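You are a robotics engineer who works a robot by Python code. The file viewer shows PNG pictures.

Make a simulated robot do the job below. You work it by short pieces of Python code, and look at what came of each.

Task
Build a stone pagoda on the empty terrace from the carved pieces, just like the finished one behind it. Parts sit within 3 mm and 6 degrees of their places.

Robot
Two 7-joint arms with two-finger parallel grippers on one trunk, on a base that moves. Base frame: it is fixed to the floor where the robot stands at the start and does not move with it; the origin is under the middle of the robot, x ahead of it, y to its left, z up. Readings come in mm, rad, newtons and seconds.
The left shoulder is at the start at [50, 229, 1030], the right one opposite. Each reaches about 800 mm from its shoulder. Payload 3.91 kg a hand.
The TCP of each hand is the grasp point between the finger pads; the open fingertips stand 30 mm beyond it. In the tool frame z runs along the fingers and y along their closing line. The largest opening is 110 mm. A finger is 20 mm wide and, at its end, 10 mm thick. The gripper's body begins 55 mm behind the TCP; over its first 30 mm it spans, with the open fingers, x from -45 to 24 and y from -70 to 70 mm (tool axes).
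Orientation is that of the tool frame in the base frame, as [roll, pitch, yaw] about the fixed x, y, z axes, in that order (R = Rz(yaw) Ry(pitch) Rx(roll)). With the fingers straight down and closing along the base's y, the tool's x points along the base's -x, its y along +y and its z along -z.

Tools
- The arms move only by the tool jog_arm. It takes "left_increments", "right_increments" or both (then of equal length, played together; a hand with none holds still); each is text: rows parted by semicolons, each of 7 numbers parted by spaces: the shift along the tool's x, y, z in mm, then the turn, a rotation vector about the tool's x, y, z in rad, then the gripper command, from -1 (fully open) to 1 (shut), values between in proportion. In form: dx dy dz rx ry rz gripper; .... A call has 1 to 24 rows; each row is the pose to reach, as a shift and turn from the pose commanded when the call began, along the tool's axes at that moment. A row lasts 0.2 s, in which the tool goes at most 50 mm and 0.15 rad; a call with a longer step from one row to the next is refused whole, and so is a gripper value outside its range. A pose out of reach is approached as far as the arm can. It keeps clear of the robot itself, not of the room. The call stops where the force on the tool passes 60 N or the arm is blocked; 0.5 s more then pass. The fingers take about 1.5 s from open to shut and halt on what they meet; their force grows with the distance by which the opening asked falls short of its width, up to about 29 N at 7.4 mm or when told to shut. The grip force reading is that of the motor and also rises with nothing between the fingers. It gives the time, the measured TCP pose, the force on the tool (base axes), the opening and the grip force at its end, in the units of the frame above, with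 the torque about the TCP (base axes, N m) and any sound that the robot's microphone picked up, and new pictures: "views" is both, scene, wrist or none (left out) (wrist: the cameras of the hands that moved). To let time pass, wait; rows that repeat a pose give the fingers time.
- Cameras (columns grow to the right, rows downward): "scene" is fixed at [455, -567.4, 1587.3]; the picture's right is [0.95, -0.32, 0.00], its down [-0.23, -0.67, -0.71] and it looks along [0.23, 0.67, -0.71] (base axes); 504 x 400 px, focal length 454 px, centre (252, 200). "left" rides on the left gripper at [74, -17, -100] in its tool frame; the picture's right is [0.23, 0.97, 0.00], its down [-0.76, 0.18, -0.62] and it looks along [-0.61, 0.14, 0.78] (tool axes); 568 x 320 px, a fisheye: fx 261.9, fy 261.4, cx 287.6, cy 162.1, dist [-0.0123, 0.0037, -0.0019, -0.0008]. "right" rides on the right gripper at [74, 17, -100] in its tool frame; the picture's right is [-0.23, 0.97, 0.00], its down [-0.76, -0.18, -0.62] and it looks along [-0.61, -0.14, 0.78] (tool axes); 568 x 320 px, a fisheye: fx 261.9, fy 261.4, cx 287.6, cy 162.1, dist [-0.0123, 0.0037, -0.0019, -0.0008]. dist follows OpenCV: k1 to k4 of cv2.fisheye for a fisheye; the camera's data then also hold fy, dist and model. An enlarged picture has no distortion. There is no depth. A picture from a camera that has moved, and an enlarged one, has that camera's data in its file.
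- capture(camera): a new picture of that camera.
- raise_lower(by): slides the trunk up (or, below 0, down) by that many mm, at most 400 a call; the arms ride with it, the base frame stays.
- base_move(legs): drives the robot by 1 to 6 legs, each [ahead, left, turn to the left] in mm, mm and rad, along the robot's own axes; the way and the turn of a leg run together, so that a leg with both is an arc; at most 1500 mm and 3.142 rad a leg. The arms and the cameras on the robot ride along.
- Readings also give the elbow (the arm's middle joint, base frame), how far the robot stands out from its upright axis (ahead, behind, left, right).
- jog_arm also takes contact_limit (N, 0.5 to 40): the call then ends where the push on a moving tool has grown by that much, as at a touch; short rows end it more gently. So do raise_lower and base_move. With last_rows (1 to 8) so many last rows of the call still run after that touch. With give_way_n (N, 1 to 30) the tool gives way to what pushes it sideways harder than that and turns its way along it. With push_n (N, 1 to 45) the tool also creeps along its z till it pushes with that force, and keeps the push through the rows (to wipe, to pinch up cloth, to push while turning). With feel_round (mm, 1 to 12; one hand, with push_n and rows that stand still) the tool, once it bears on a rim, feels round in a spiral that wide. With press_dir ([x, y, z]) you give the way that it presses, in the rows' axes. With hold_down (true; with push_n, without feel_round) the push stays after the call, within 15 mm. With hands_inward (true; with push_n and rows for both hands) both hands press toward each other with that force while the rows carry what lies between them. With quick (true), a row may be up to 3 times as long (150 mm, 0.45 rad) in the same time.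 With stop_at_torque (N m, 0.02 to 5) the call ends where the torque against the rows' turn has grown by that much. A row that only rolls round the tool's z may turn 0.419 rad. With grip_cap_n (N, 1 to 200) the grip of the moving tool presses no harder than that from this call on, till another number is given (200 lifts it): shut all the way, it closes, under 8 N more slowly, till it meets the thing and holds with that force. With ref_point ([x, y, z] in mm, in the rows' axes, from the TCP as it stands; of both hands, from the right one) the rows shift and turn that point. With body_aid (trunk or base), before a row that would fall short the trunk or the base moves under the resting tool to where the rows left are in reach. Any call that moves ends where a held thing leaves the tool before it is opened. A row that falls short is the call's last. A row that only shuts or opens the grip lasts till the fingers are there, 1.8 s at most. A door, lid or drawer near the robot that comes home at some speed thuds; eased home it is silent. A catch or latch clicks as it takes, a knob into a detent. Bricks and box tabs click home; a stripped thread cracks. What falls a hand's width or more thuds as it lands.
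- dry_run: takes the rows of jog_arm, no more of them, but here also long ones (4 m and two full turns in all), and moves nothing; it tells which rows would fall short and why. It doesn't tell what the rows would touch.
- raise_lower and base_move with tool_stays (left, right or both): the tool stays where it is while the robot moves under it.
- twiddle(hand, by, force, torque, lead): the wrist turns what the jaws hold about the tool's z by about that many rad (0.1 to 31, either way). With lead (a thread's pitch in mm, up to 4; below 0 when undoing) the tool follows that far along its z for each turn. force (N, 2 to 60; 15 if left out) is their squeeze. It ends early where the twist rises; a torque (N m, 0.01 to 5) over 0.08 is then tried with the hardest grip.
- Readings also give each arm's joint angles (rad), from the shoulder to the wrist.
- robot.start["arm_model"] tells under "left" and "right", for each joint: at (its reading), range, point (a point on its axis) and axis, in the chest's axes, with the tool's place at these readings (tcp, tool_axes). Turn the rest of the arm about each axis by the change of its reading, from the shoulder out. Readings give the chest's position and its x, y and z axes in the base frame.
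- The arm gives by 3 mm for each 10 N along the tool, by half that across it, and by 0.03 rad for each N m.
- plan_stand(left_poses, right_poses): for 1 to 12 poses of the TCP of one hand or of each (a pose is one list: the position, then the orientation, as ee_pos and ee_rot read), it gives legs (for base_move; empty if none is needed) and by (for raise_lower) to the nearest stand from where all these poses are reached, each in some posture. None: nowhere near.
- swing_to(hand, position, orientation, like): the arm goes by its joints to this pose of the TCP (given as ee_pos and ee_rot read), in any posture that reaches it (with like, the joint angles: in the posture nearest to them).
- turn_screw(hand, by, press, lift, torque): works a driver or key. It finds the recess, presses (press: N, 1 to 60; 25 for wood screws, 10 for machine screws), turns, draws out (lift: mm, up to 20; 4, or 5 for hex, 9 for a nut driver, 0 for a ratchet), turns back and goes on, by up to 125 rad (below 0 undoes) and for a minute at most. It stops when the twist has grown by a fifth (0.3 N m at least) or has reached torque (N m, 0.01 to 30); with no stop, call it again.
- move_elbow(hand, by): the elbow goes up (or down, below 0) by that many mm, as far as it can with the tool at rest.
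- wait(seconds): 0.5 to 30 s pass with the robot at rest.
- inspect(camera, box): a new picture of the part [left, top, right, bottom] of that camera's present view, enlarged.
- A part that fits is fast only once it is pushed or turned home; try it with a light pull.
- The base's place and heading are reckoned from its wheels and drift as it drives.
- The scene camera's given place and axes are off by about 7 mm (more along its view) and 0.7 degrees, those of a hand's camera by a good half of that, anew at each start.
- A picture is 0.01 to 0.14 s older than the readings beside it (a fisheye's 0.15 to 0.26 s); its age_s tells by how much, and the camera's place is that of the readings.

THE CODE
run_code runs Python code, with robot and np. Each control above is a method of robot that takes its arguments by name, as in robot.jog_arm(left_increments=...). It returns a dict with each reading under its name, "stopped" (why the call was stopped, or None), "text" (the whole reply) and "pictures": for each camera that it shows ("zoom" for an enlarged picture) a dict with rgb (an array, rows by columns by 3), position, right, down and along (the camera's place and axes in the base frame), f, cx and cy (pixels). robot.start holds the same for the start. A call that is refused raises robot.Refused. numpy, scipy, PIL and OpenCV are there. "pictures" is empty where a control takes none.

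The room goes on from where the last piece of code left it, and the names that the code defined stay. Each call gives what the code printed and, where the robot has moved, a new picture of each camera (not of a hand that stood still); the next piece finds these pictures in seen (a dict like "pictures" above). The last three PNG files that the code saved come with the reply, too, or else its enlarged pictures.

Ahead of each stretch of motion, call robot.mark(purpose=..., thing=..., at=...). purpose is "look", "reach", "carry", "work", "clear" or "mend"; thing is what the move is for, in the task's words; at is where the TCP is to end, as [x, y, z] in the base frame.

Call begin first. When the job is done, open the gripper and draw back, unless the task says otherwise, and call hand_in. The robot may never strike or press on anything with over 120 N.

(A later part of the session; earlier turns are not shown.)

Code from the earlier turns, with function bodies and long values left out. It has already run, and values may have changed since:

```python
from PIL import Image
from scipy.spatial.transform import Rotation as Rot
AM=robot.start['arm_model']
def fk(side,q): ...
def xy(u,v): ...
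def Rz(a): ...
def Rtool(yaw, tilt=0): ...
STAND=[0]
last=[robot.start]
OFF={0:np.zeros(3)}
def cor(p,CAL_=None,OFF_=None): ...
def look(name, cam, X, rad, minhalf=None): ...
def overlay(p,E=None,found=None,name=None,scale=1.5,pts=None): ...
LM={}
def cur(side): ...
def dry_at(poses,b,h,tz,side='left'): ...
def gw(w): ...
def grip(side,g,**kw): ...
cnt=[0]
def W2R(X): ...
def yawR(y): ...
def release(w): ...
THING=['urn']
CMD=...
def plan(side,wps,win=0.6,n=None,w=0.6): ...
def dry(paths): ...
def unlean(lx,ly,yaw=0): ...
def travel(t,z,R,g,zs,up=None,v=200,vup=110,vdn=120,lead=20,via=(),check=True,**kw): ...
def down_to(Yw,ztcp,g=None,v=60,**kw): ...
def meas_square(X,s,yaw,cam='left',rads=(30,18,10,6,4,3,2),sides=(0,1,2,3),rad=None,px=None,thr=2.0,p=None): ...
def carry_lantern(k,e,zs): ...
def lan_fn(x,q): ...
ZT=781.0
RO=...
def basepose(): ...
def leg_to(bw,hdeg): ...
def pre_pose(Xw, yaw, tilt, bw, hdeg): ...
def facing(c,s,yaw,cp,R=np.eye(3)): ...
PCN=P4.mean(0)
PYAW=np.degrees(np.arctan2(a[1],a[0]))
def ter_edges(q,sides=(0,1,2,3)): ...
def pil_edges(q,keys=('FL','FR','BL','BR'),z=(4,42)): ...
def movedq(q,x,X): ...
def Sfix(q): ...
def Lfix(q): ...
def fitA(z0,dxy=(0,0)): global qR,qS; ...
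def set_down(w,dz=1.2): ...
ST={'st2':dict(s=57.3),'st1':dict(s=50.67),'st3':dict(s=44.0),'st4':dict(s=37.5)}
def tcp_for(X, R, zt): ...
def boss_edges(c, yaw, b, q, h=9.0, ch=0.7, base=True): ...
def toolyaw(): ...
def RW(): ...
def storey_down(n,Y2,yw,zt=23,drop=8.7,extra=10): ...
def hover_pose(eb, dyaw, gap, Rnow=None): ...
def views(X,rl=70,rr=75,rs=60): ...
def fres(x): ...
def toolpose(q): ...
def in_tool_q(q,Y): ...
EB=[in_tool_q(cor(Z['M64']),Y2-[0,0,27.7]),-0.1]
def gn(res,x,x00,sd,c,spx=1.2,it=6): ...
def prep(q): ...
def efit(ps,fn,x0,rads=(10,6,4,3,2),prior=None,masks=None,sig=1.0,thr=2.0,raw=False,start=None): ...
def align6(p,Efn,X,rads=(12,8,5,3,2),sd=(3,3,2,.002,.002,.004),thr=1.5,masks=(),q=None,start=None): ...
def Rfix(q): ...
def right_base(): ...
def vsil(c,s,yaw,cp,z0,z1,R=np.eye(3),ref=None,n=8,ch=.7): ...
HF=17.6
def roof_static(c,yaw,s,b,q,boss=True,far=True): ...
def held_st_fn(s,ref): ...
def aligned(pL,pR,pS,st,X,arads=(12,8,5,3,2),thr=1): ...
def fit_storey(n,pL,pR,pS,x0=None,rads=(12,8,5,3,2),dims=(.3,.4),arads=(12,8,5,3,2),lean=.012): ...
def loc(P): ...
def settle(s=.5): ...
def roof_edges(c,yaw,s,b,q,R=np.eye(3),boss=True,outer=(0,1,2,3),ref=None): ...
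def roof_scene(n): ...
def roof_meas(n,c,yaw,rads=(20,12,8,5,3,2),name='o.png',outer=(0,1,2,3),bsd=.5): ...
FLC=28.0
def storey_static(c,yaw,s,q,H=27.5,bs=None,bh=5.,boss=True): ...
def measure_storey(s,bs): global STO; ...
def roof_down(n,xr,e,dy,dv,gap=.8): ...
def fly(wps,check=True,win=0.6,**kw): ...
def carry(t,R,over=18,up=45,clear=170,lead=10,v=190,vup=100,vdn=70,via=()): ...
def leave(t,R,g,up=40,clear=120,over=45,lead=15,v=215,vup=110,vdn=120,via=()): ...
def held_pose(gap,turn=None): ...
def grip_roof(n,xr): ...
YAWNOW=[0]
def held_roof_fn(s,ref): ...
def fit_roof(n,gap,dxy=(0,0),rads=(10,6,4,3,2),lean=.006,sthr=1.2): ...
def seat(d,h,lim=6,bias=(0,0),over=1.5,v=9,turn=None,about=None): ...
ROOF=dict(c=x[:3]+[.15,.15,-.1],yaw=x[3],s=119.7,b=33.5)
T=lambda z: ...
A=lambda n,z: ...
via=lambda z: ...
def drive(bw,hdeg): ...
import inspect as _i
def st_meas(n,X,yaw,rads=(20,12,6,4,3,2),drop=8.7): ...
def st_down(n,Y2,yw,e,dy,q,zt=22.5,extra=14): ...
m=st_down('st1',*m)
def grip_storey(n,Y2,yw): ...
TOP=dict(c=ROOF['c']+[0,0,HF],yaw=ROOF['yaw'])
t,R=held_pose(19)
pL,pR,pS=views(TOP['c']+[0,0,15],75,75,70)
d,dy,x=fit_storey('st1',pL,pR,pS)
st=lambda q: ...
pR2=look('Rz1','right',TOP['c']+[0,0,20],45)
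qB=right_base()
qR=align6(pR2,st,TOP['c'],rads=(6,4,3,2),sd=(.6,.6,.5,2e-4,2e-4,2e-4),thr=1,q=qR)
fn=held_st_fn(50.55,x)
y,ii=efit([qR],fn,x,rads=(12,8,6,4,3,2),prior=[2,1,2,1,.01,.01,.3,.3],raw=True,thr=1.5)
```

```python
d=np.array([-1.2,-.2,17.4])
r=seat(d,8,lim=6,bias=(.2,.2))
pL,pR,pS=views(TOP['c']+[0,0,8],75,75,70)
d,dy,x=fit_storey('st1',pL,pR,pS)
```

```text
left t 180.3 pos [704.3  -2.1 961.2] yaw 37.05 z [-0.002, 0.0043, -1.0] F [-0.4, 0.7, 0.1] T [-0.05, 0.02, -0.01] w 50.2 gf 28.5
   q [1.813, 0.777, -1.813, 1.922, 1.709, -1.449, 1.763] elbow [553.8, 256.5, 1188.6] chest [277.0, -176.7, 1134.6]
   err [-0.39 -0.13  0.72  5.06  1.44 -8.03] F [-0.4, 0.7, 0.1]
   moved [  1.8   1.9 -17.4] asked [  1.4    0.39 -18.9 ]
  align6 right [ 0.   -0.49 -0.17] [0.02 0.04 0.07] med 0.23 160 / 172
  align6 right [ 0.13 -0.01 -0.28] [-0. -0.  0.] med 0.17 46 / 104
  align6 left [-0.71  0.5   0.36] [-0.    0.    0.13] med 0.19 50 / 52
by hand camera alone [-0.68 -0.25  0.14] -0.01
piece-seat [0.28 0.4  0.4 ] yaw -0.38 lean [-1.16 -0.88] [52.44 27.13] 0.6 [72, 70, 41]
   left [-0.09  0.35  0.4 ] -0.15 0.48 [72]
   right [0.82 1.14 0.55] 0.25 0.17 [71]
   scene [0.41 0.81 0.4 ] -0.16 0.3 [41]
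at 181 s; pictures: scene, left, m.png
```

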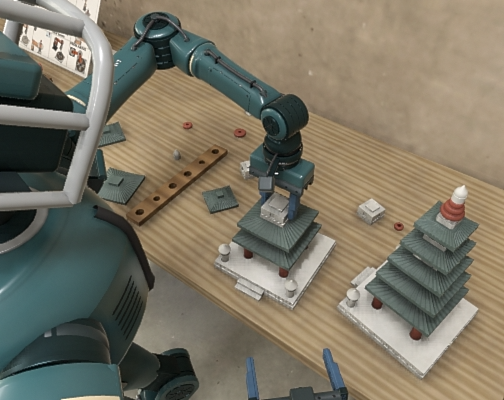

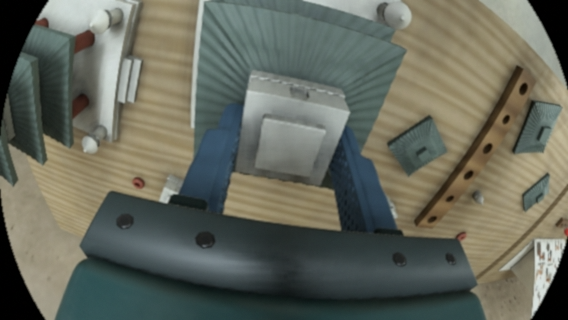

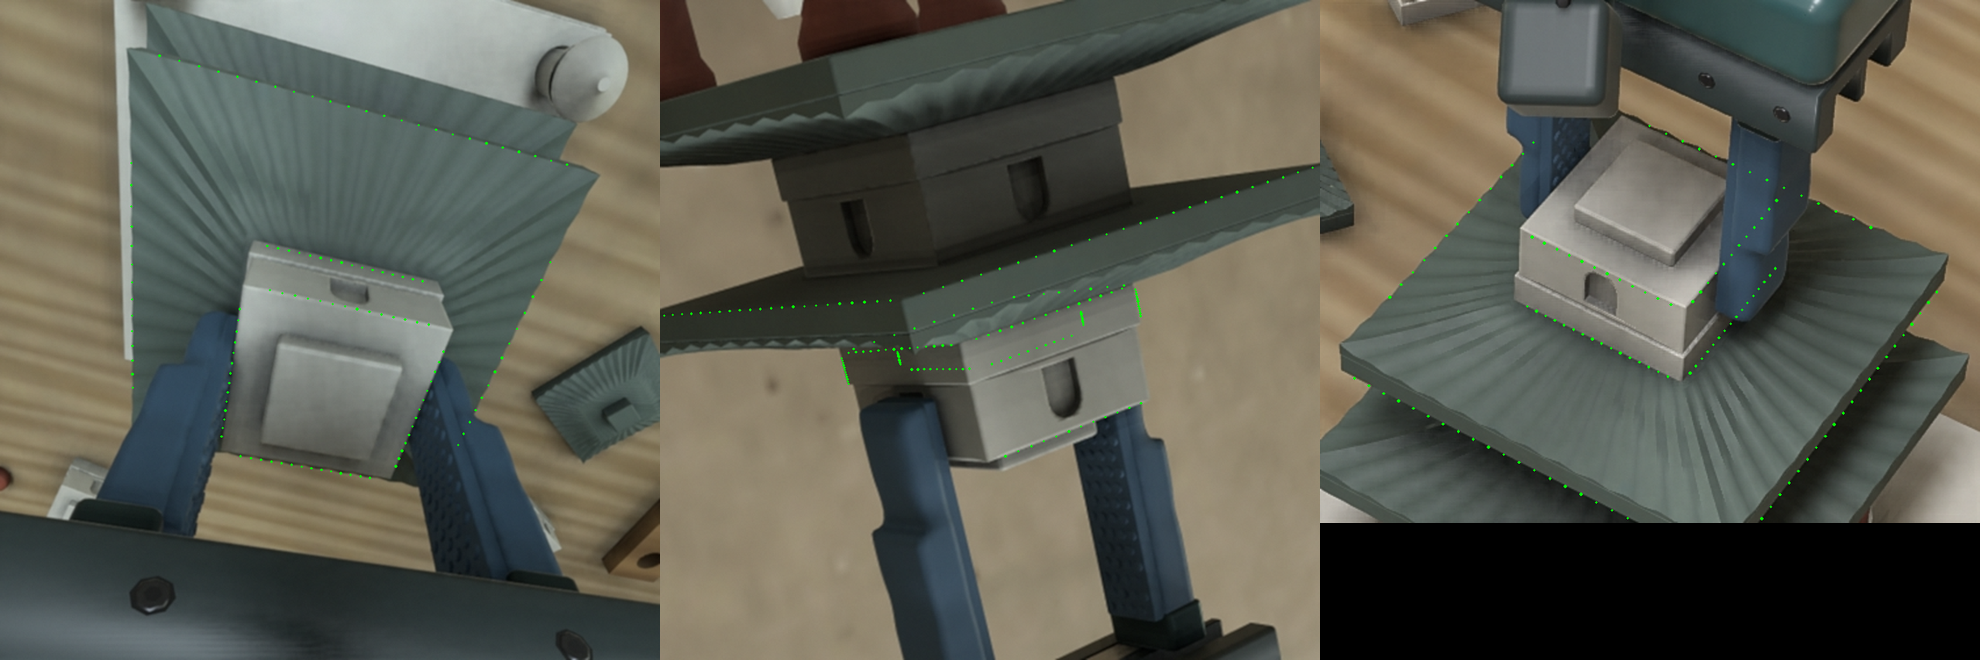

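```python
STO=dict(c=TOP['c']+[.2,.4,0],yaw=TOP['yaw'])
im=roof_scene('roofE'); im.save('s.png')
release(66)
THING[0]='third roof'
tE=W2R(np.array([*LM['roofE'][:2],868.])); RE=Rtool(yawR(RO['roofE']['yaw']))
robot.mark(purpose='reach',thing=THING[0],at=(tE-[0,0,40]).tolist())
via=W2R(np.array([*xy(575,-150)[:2],965.]))
r=leave(tE,RE,gw(52),up=32,clear=110,over=30,via=[(via,Rtool(47))])
m=roof_meas('roofE',[*LM['roofE'][:2],ZT],RO['roofE']['yaw'],bsd=1.)
measure_storey(50.55,31.5)
```

```text
roofE [397.56 338.26  53.16 103.97] 0.08 [56]
left t 181.6 pos [704.3  -2.  961.2] yaw 37.05 z [-0.0008, 0.0027, -1.0] F [-0.7, 0.2, -0.7] T [0.03, 0.02, 0.0] w 66.3 gf 0.0
   q [1.813, 0.777, -1.813, 1.922, 1.71, -1.449, 1.763] elbow [554.2, 259.0, 1181.9] chest [277.0, -176.8, 1134.6]
17 rows; every row is in reach
left t 185.5 pos [403.9 337.6 868.6] yaw 52.57 z [-0.0007, -0.0019, -1.0] F [0.2, 0.5, 0.4] T [-0.02, -0.01, 0.02] w 52.2 gf 0.1
   q [1.754, 2.416, -1.911, 2.225, 1.332, -1.485, 0.761] elbow [108.2, 275.1, 1090.7] chest [275.5, -175.8, 1135.4]
   err [ 1.6   1.49  0.6  -1.95  0.74 -6.14] F [0.2, 0.5, 0.4]
roof [399.18 339.74 781.05  52.84  27.85] 0.45 [112] flat top in tool [-0.28  0.35 70.61] gap 42.6 yaw-tool 0.18
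  align6 right [ 0.2  -0.37 -0.15] [0.03 0.03 0.06] med 0.19 160 / 172
storey [ -0.61  -0.66 919.02] yaw -0.60 [50.65 27.34 30.92  5.25] 0.39 [72, 102]
at 186 s; pictures: scene, left, s.png, o.png, m.png
```

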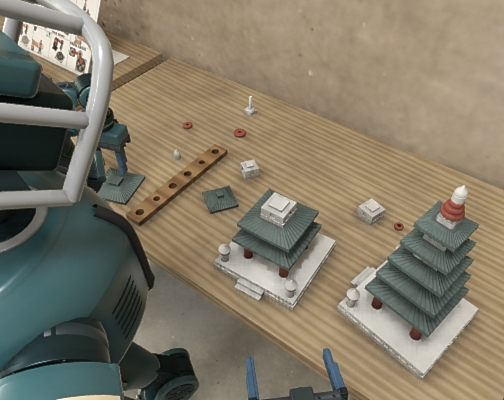

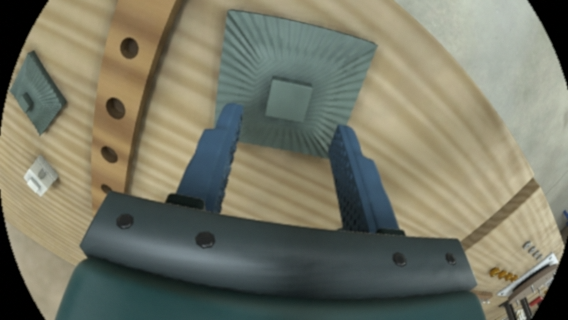

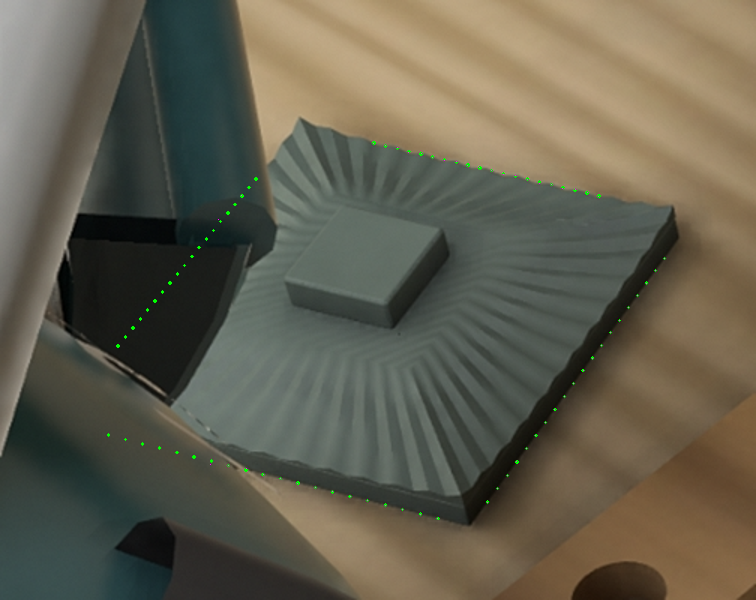

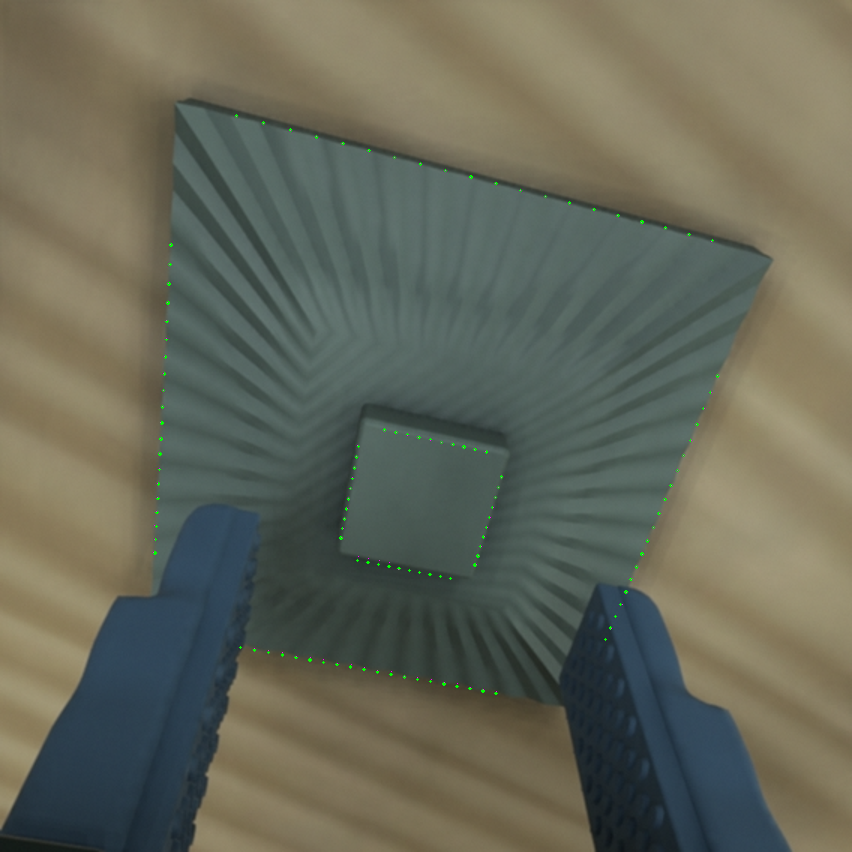

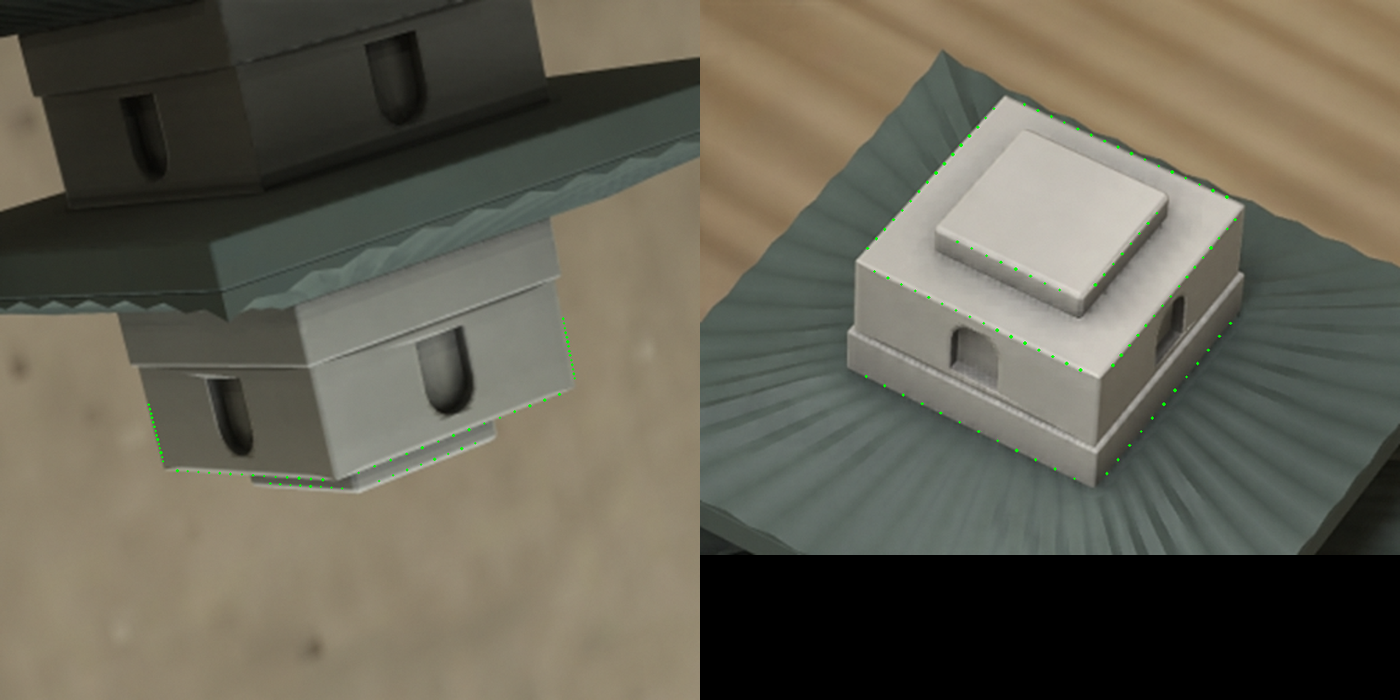

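```python
RO['roofE']['b']=27.5
m=roof_meas('roofE',m[0][:3],m[0][3],bsd=1.,outer=(0,2,3),rads=(12,8,5,3,2))
```

```text
roof [398.42 338.62 781.57  52.86  28.  ] 0.32 [97] flat top in tool [ 1.07  0.26 70.08] gap 42.1 yaw-tool 0.20
at 186 s; pictures: o.png
```

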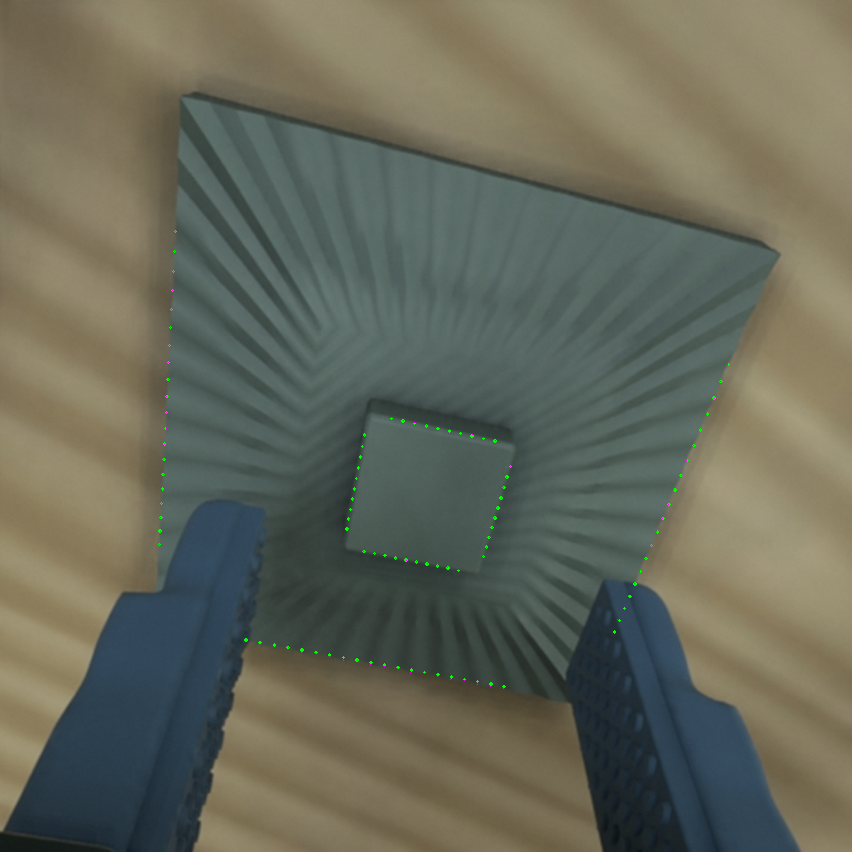

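```python
m=roof_down('roofE',*m)
```

```text
err [ 1.04  0.89 -0.82 -2.64  1.49 -5.14] F [-1.6, -0.6, 0.8]
   moved [ -1.6  -1.2 -42.9] asked [ -0.85  -0.7  -41.28]
roof [399.65 340.24 780.98  52.6   27.53] 0.7 [112] flat top in tool [-1.56 -0.   29.45] gap 1.5 yaw-tool -0.10
at 189 s; pictures: scene, left, o.png
```

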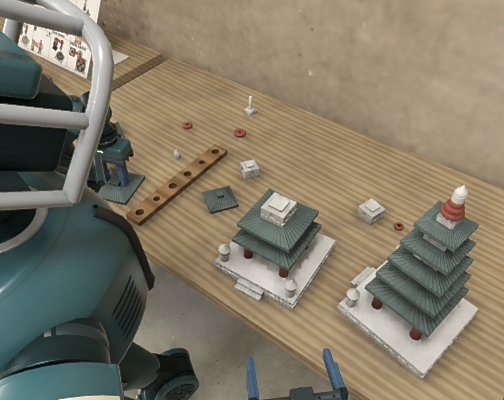

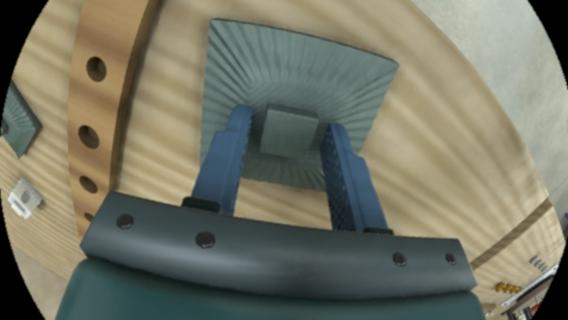

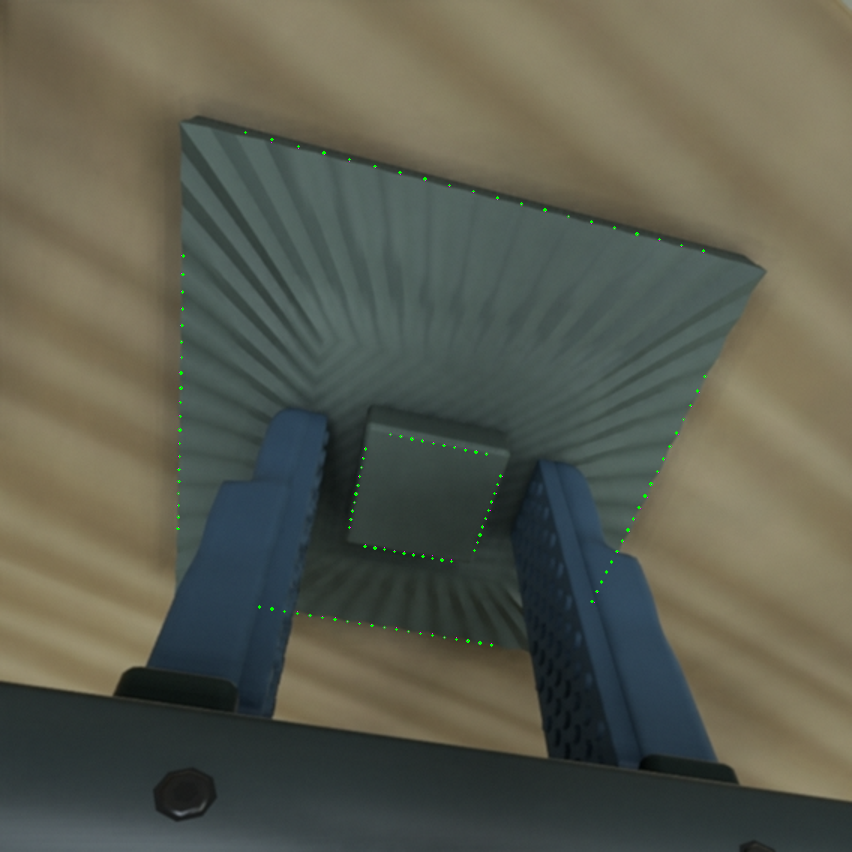

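```python
def roof_meas(n,c,yaw,rads=(20,12,8,5,3,2),name='o.png',outer=(0,1,2,3),bsd=.5):
    s,b=RO[n]['s'],RO[n]['b']; cnt[0]+=1; p=look('M%d'%cnt[0],'left',np.array(c)+[0,0,15],s*.68); ref=(np.array(c),yaw)
    fn=lambda x,q: roof_edges(x[:3],x[3],s,x[4],q,outer=[k for k in outer if k!=1],ref=ref)
    x,i=efit(p,fn,[*c,yaw,b],rads=rads,prior=[8,8,5,2,bsd],thr=1); print('  no near eave',x,i['med'])
    fn=lambda x,q: roof_edges(x[:3],x[3],s,x[4],q,outer=outer,ref=ref)
    x,i=efit(p,fn,[*c,yaw,b],start=x,rads=(2.5,2,2),prior=[8,8,5,2,bsd],thr=1); i['ims'][0].save(name); q=cor(p)
    tp,R=toolpose(q); ty=np.degrees(np.arctan2(-R[0,1],R[1,1])); e=in_tool_q(q,x[:3]+[0,0,HF]); dy=(x[3]-ty+45)%90-45
    print('roof',x,i['med'],i['n'],'flat top in tool',e,'gap %.1f'%(e[2]-FLC),'yaw-tool %.2f'%dy); return x,e,dy,x[:3]+[0,0,HF]-tp
m=roof_meas('roofE',[398.6,338.9,781.5],52.8,bsd=.5,rads=(12,8,5,3,2))
```

```text
no near eave [398.83 339.13 781.83  52.73  27.84] 0.35
roof [399.   339.31 781.84  52.78  27.47] 0.31 [113] flat top in tool [-0.43 -0.05 28.6 ] gap 0.6 yaw-tool 0.08
at 189 s; pictures: o.png
```

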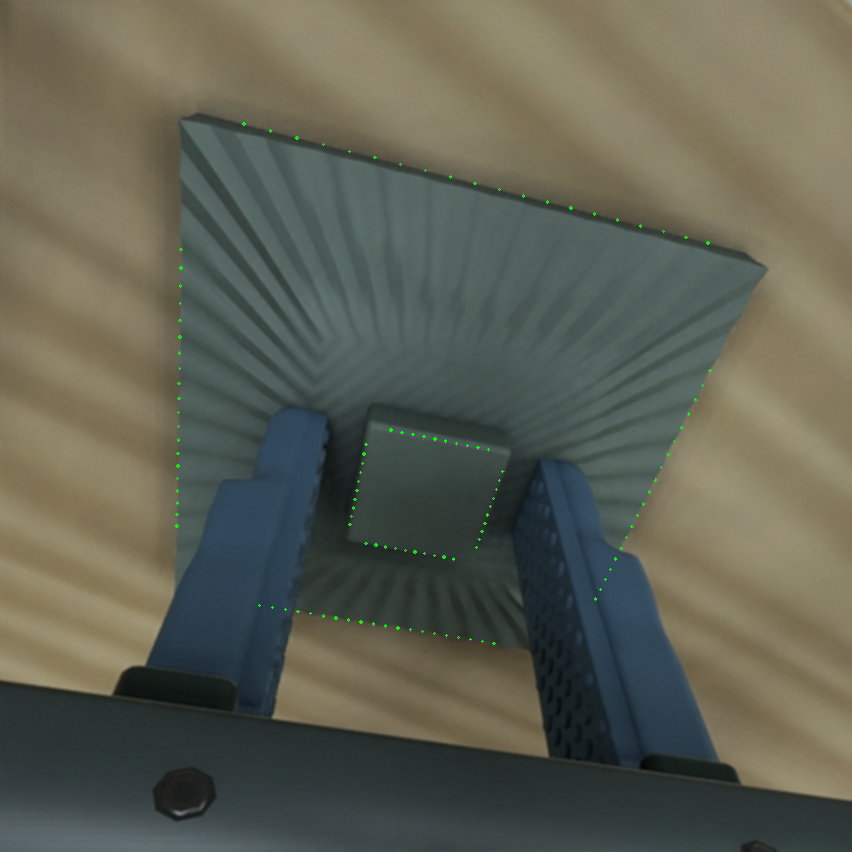

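```python
xr=grip_roof('roofE',m[0])
TOP=dict(c=STO['c']+[0,0,STO['H']],yaw=STO['yaw']); print(TOP,STO)
t,R=held_pose(17); print(t,CMD['left'][0])
```

```text
left t 189.7 pos [402.8 336.4 826. ] yaw 52.46 z [-0.0007, -0.0019, -1.0] F [-0.2, 1.0, 0.6] T [-0.09, -0.01, 0.01] w 27.5 gf 28.9
   q [1.67, 2.36, -2.037, 2.182, 1.279, -1.293, 0.796] elbow [120.9, 282.2, 1104.5] chest [275.2, -176.5, 1134.8]
  no near eave [399.2  339.77 781.64  52.75  27.45] 0.4
roof [398.93 339.44 781.87  52.78  27.47] 0.36 [109] flat top in tool [-0.34  0.19 28.61] gap 0.6 yaw-tool 0.09
EB [array([-0.34,  0.17, 46.21]), np.float64(0.0922148164926071)]
{'c': array([700.09,   1.41, 946.37]), 'yaw': np.float64(37.53009723834671)} {'c': array([700.09,   1.41, 919.02]), 'yaw': np.float64(37.53009723834671), 's': np.float64(50.646707591178156), 'H': np.float64(27.341925914752345), 'bs': np.float64(30.922691569521547), 'bh': np.float64(5.250094540412782)}
[ 703.34   -2.25 1009.58] [401.46 335.41 826.72]
at 190 s; pictures: scene, left, o.png
```

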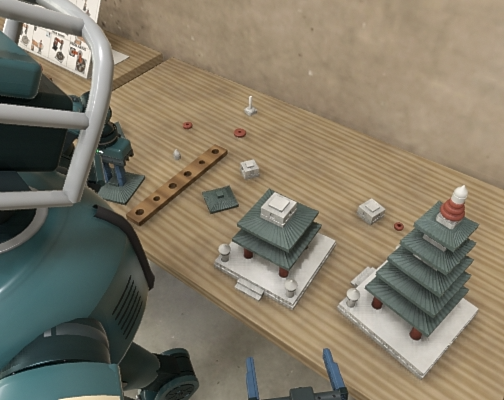

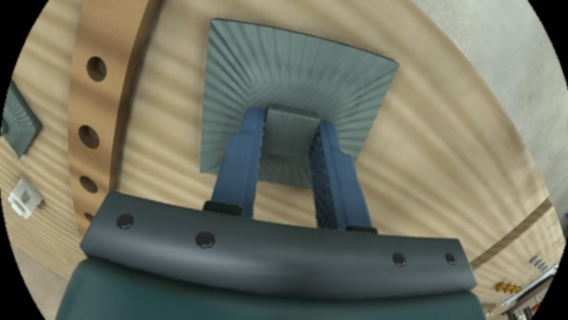

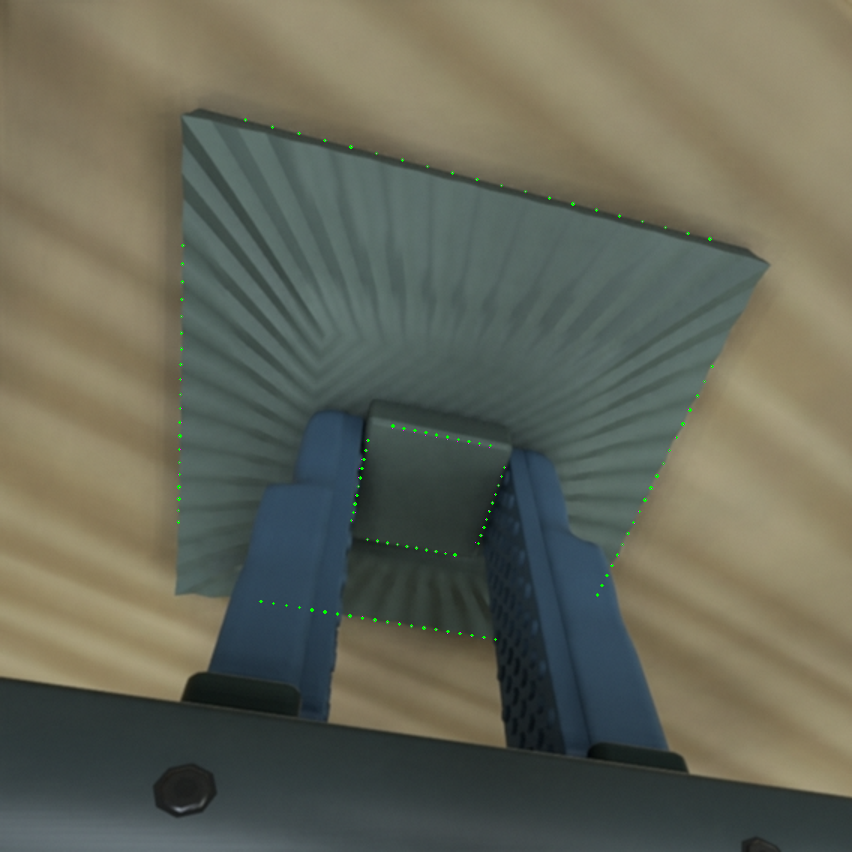

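```python
robot.mark(purpose='carry',thing=THING[0],at=(t-[0,0,17]).tolist())
via=W2R(np.array([*xy(570,-140)[:2],985.]))
carry(t,R,over=14,clear=150,up=40,via=[(via,Rot.from_rotvec([0,0,np.radians(-7)]).as_matrix()@CMD['left'][1])])
d,dy,x=fit_roof('roofE',17)
```

```text
20 rows; every row is in reach
left t 194.6 pos [ 703.8   -1.6 1010. ] yaw 37.45 z [-0.0016, 0.0021, -1.0] F [-0.6, 1.4, -2.8] T [-0.02, 0.02, 0.01] w 27.5 gf 29.1
   q [1.758, 0.789, -1.588, 1.908, 1.731, -1.637, 1.777] elbow [556.0, 256.5, 1175.1] chest [275.8, -176.1, 1134.1]
   err [ 0.46  0.65  0.42  2.06  1.58 -4.02] F [-0.6, 1.4, -2.8]
  align6 right [ 0.2  -0.18 -0.24] [0.02 0.05 0.07] med 0.21 160 / 172
  align6 right [-0.26 -0.15  0.16] [ 0. -0. -0.] med 0.18 66 / 72
  right alone [-0.74  1.24 16.75] 0.28 [-0.02  0.  ] 0.17
piece-seat [-1.09  0.34 16.54] yaw 0.43 lean [-0.07 -0.04] [103.66] 0.21 [84, 71]
  scene alone [-1.22  0.33 16.54] 0.44 0.26 [71]
  align6 left [-0.63 -0.48 -0.  ] [-0.    0.   -0.05] med 0.14 24 / 24
  hand camera: forward shift -0.79
at 195 s; pictures: scene, left, m.png
```

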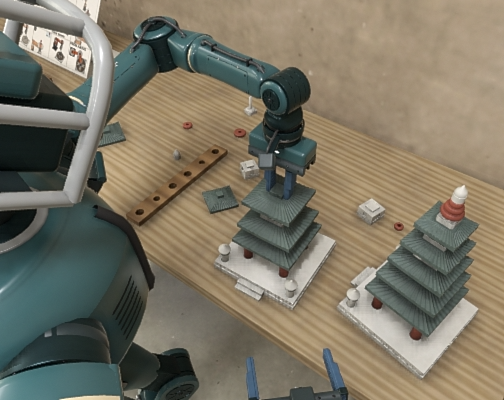

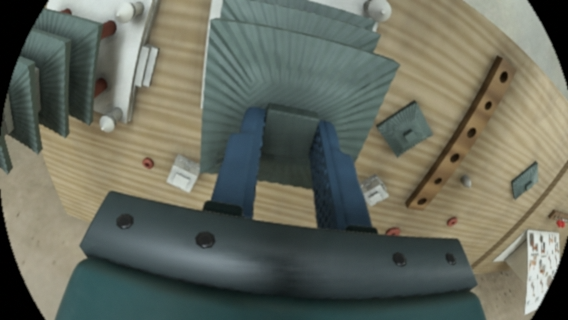

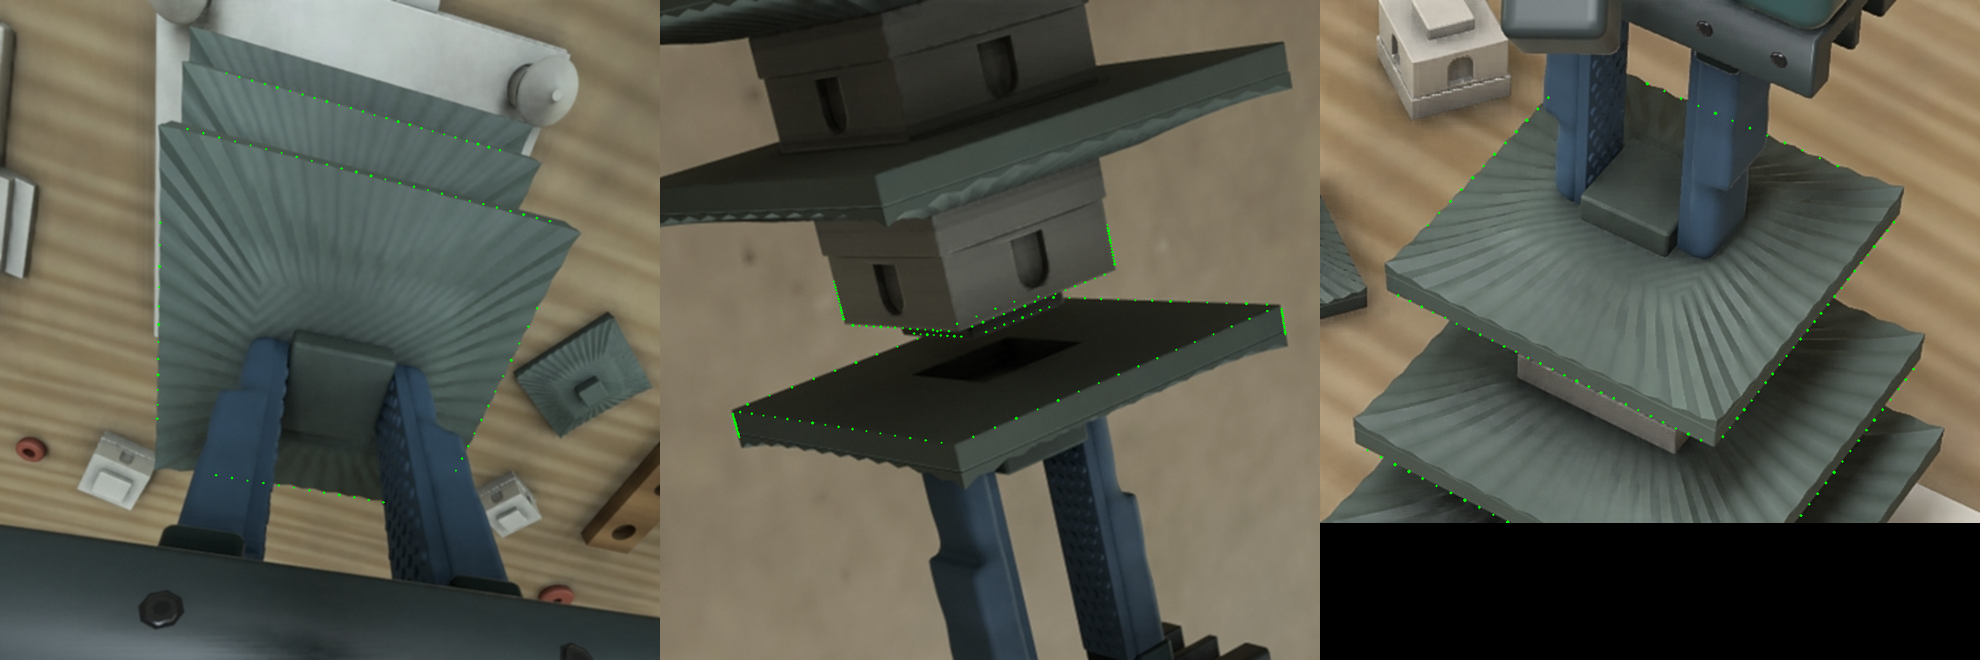

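```python
r=seat(d,6,lim=7,bias=(.6,.8))
d,dy,x=fit_roof('roofE',0.3)
```

```text
left t 197.7 pos [704.7  -2.2 993.6] yaw 37.45 z [-0.0019, -0.0007, -1.0] F [-0.4, -0.2, 0.1] T [-0.06, 0.06, -0.01] w 27.5 gf 28.6
   q [1.724, 0.791, -1.602, 1.911, 1.698, -1.609, 1.773] elbow [557.8, 255.8, 1167.9] chest [275.6, -176.1, 1134.1]
   err [-0.32 -0.41  2.06 -0.75  1.95 -4.02] F [-0.4, -0.2, 0.1]
   moved [  0.9  -0.6 -16.6] asked [  1.69   0.46 -18.04]
  align6 right [ 0.2  -0.2  -0.21] [0.02 0.05 0.06] med 0.20 159 / 172
  align6 right [-0.08  0.11 -0.  ] [0. 0. 0.] med 0.09 28 / 28
  right alone [0.58 1.03 0.32] 0.20 [0.07 0.04] 0.12
piece-seat [0.4  0.52 0.24] yaw 0.37 lean [ 0.01 -0.  ] [103.7] 0.18 [75, 71]
  scene alone [0.32 0.54 0.24] 0.43 0.11 [71]
  align6 left [-0.62 -0.48 -0.  ] [-0.    0.   -0.05] med 0.12 24 / 24
  hand camera: forward shift -0.78
at 198 s; pictures: scene, left, m.png
```

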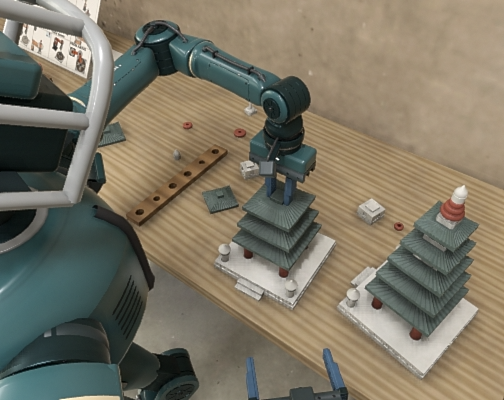

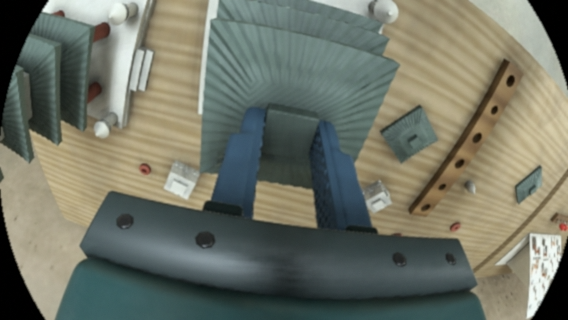

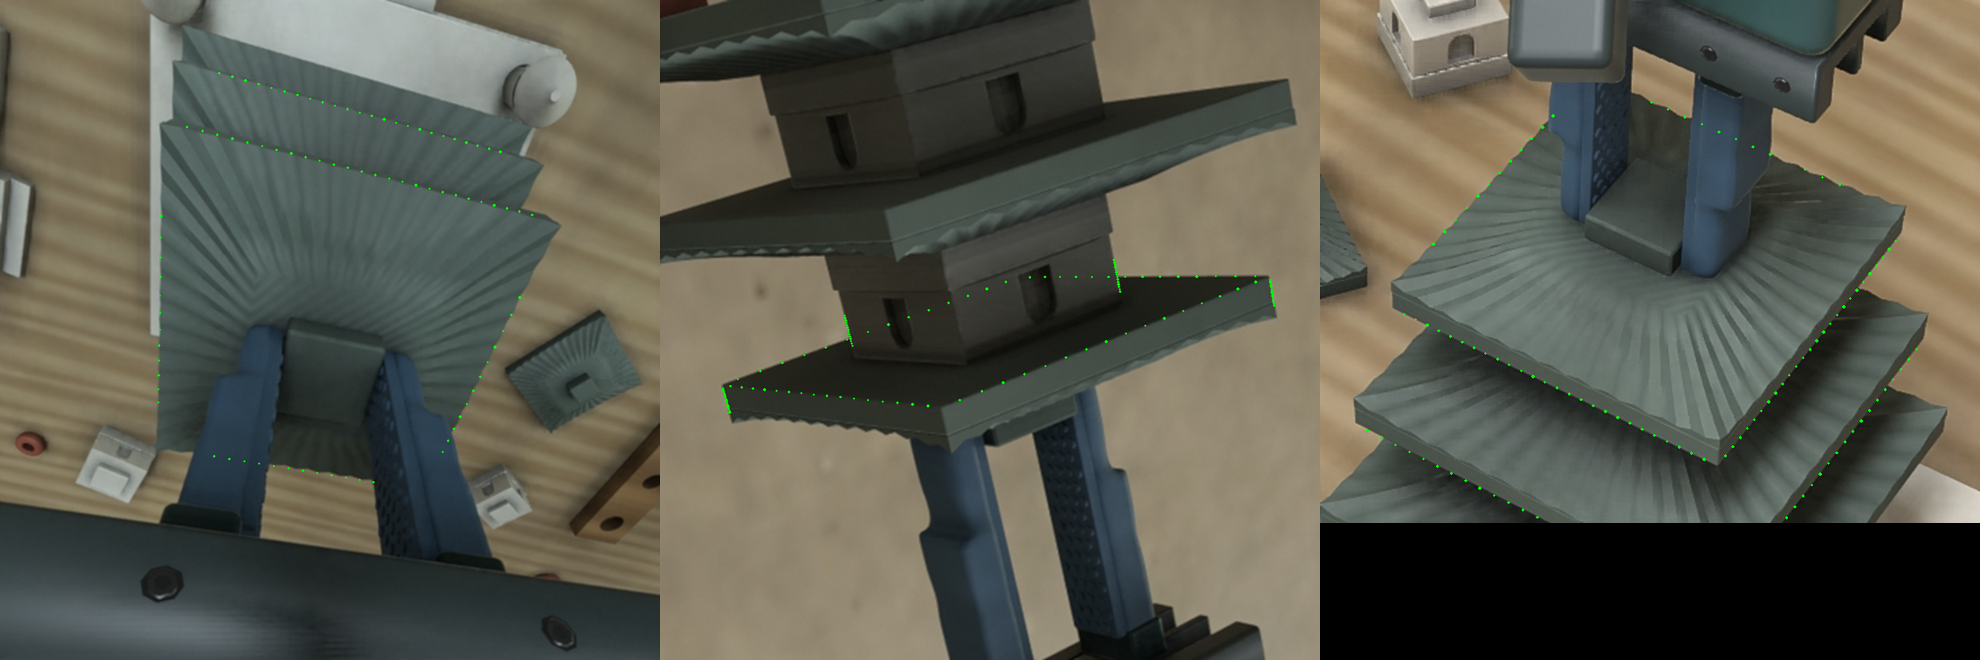

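```python
ROOFB=ROOF; ROOF=dict(c=x[:3].copy(),yaw=x[3],s=103.7,b=27.5); ROOF['c'][2]=946.5
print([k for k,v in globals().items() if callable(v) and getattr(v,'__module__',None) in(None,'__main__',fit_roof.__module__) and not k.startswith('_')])
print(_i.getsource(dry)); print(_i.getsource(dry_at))
print(robot.start['arm_model']['left'])
p=look('Sg','scene',cur('left')[0]+[-20,-10,110],150); Image.fromarray(p['rgb']).save('s.png')
for tl in(0,8,12,16,20,25):
    R=Rtool(yawR(17.1),tl); t=W2R(tcp_for(LM['st3']-[0,0,8.7],R,22.5))
    up=np.array([t[0],t[1],1030.]); P=[(CMD['left'][0]+[0,0,40],CMD['left'][1],0),(up,R,0),(t,R,0)]
    print(tl,t,dry({'left':P})[0])
```

```text
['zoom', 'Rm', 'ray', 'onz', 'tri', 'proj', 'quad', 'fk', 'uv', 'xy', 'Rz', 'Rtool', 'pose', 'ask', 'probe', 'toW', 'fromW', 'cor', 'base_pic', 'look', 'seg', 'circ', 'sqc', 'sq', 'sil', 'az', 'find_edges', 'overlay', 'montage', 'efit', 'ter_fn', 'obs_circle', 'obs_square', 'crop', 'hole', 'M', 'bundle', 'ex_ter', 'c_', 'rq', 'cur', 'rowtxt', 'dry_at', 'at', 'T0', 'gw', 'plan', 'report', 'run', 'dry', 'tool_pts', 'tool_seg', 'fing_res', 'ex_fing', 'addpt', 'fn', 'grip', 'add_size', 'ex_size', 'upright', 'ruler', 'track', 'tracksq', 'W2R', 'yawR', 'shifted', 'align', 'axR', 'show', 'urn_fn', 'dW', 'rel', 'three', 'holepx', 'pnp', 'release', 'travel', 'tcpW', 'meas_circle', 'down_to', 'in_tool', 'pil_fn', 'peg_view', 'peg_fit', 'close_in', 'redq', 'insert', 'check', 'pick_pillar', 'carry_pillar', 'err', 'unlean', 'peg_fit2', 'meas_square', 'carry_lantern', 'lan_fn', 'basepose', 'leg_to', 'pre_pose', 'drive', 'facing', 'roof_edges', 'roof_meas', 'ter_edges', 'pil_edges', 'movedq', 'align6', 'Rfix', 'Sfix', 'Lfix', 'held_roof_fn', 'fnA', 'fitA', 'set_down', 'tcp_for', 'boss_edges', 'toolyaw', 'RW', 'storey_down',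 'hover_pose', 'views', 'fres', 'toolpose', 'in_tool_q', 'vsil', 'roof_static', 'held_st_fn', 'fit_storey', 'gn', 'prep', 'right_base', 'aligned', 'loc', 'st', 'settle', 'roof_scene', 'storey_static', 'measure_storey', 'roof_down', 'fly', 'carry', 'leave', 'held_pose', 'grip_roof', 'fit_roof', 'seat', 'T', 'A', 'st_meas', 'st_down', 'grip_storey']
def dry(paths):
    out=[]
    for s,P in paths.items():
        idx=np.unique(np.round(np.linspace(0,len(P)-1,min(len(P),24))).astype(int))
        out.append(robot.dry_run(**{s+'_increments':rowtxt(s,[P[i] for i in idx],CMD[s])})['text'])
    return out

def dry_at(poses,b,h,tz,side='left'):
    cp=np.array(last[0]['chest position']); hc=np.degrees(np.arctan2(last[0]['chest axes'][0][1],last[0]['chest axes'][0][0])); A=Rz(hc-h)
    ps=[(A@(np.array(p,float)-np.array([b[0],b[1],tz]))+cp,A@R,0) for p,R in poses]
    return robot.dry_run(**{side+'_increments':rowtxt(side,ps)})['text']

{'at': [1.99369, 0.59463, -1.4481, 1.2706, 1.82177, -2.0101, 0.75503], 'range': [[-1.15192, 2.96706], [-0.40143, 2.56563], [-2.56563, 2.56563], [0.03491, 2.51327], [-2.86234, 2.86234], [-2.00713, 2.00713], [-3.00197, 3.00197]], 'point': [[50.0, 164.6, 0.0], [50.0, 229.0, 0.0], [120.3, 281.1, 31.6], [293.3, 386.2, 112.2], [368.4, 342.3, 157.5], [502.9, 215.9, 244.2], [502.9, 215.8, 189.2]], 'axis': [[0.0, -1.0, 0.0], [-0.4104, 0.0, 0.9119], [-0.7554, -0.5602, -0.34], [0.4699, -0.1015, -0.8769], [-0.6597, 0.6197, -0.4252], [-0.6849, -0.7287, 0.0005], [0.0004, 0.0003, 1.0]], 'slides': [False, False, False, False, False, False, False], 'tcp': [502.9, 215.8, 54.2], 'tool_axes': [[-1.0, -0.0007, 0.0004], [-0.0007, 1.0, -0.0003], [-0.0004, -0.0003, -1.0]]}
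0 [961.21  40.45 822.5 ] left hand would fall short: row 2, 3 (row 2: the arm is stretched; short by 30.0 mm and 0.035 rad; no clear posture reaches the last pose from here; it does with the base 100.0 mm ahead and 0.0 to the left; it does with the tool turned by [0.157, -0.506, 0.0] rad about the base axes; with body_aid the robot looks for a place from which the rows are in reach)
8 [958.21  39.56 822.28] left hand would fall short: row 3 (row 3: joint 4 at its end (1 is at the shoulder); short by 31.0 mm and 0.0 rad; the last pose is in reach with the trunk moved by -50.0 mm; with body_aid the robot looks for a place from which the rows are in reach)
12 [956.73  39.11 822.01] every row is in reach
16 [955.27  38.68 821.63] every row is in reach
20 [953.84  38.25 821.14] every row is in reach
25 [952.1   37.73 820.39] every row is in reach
at 198 s; pictures: scene, s.png
```

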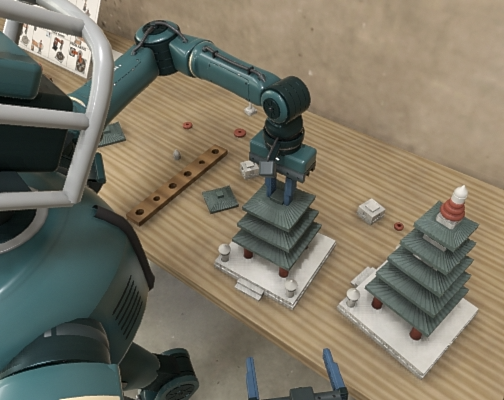

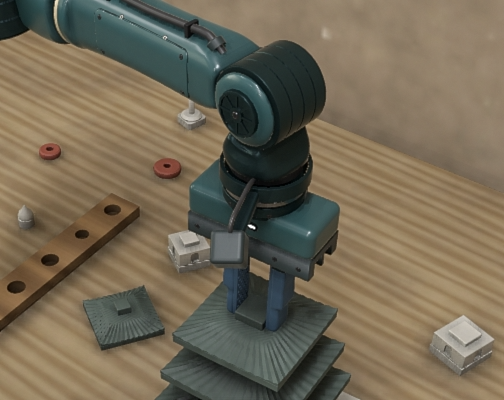

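```python
def chest():
    r=last[0]; return np.array(r['chest position']),np.array(r['chest axes']).T
def armpts(q):
    c,A=chest(); p,R,pts,ax=fk('left',q); return A@p+c,A@R,pts@A.T+c,ax@A.T
def ik_follow(P,q=None,sub=4):
    q=np.array(last[0]['left_joint angles'] if q is None else q,float); out=[]; rg=np.array(AM['left']['range'])
    for p,R,_ in P:
        for it in range(sub*4):
            p0,R0,pts,ax=armpts(q); e=np.r_[p-p0,Rot.from_matrix(R@R0.T).as_rotvec()*300]
            J=np.vstack([np.cross(ax,p0-pts).T,ax.T*300]); dq=J.T@np.linalg.solve(J@J.T+np.eye(6)*100,e); dq*=min(1,.1/max(1e-9,abs(dq).max())); q=np.clip(q+dq,rg[:,0],rg[:,1])
        out.append(q.copy())
    return out
def sqpts(c,s,yaw,z0,z1,n=9):
    g=np.linspace(-s/2,s/2,n); P=[[a,b,z] for a in g for b in g for z in(z0,z1)]; return np.array(P)@Rz(yaw).T+[c[0],c[1],0]
def tower_pts(level,c=PCN,spire=False):
    P=[sqpts(c,200,PYAW,781,803)]
    for k,s in enumerate((136,120,104,88,72)[:level]):
        z=856.6+45*k; P+=[sqpts(c,s,PYAW,z,z+10),sqpts(c,s*.35,PYAW,z,z+26,3)]
    if spire: P.append(sqpts(c,30,PYAW,1071,1101,3)); P.append(sqpts(c,10,PYAW,1101,1130,2))
    return np.vstack(P)
MODELP=tower_pts(5,(898,-210),True)
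def segd(P,a,b):
    d=b-a; t=np.clip((P-a)@d/(d@d),0,1); return np.linalg.norm(P-a-t[:,None]*d,axis=1).min()
def boxd(L,lo,hi): return np.linalg.norm(np.maximum(0,np.maximum(np.array(lo)-L,L-np.array(hi))),axis=1).min()
def gaps(q,OB):
    p,R,pts,ax=armpts(q); O=np.array([W2R(o) for o in OB]) if OB.shape[0]<3 else OB-[OFF[STAND[0]][0],OFF[STAND[0]][1],0]; L=(O-p)@R
    return np.array([segd(O,pts[1],pts[3])-50,segd(O,pts[3],pts[5])-45,segd(O,pts[5],p-R[:,2]*90)-50,boxd(L,[-45,-70,-115],[28,70,-55]),boxd(L,[45,-42,-135],[102,8,-82]),boxd(L,[-12,-50,-55],[12,50,0])])
def clearance(P,OB,every=False):
    Q=ik_follow(P); g=np.array([gaps(q,OB) for q in Q]); print('least gaps upper/fore/wrist/body/cam/fingers',g.min(0).round(0),'rows',g.argmin(0),'end elbow',armpts(Q[-1])[2][3].round(0),'q',Q[-1].round(2),'short %.1f'%np.linalg.norm(armpts(Q[-1])[0]-P[-1][0]))
    if every: print(g.round(0))
    return Q
print(armpts(last[0]['left_joint angles'])[0],armpts(last[0]['left_joint angles'])[2])
OB=np.vstack([tower_pts(3),MODELP])
for tl in(12,16,20,25):
    R=Rtool(yawR(17.1),tl); t=W2R(tcp_for(LM['st3']-[0,0,8.7],R,22.5)); p0=CMD['left'][0]
    P=plan('left',[(p0+[0,0,30],None,None,100),(np.array([850,25,1025.]),Rtool(25,tl*.7),None,200),(t+[-8,-2,110],R,None,200),(t+[0,0,45],R,None,120),(t,R,None,60)])
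    print(tl,dry({'left':P})[0]); clearance(P[3:],OB)
```

```text
[703.73  -2.04 992.77] [[ 325.73  -11.54 1134.1 ]
 [ 325.78   52.86 1134.1 ]
 [ 390.5   118.95 1144.05]
 [ 555.52  259.02 1168.94]
 [ 615.21  181.44 1175.08]
 [ 704.04   -1.95 1182.77]
 [ 703.94   -2.05 1127.77]]
12 every row is in reach
least gaps upper/fore/wrist/body/cam/fingers [78. 43. 89. 78. 51. 48.] rows [15 15  0 15 15  0] end elbow [ 629.   76. 1073.] q [ 1.38  0.14 -1.65  0.37  1.49 -1.17  0.56] short 0.0
16 every row is in reach
least gaps upper/fore/wrist/body/cam/fingers [95. 46. 89. 74. 41. 48.] rows [15 15  0 15 15  0] end elbow [ 626.  109. 1075.] q [ 1.38  0.25 -1.69  0.6   1.41 -1.11  0.72] short 0.0
20 every row is in reach
least gaps upper/fore/wrist/body/cam/fingers [106.  44.  76.  69.  31.  48.] rows [15 15 15 15 15  0] end elbow [ 622.  127. 1077.] q [ 1.39  0.31 -1.71  0.75  1.33 -1.06  0.85] short 0.0
25 every row is in reach
least gaps upper/fore/wrist/body/cam/fingers [118.  37.  57.  63.  22.  48.] rows [15 15 15 15 14  0] end elbow [ 618.  144. 1078.] q [ 1.39  0.36 -1.75  0.88  1.22 -1.01  0.99] short 0.0
at 198 s; pictures: scene
```

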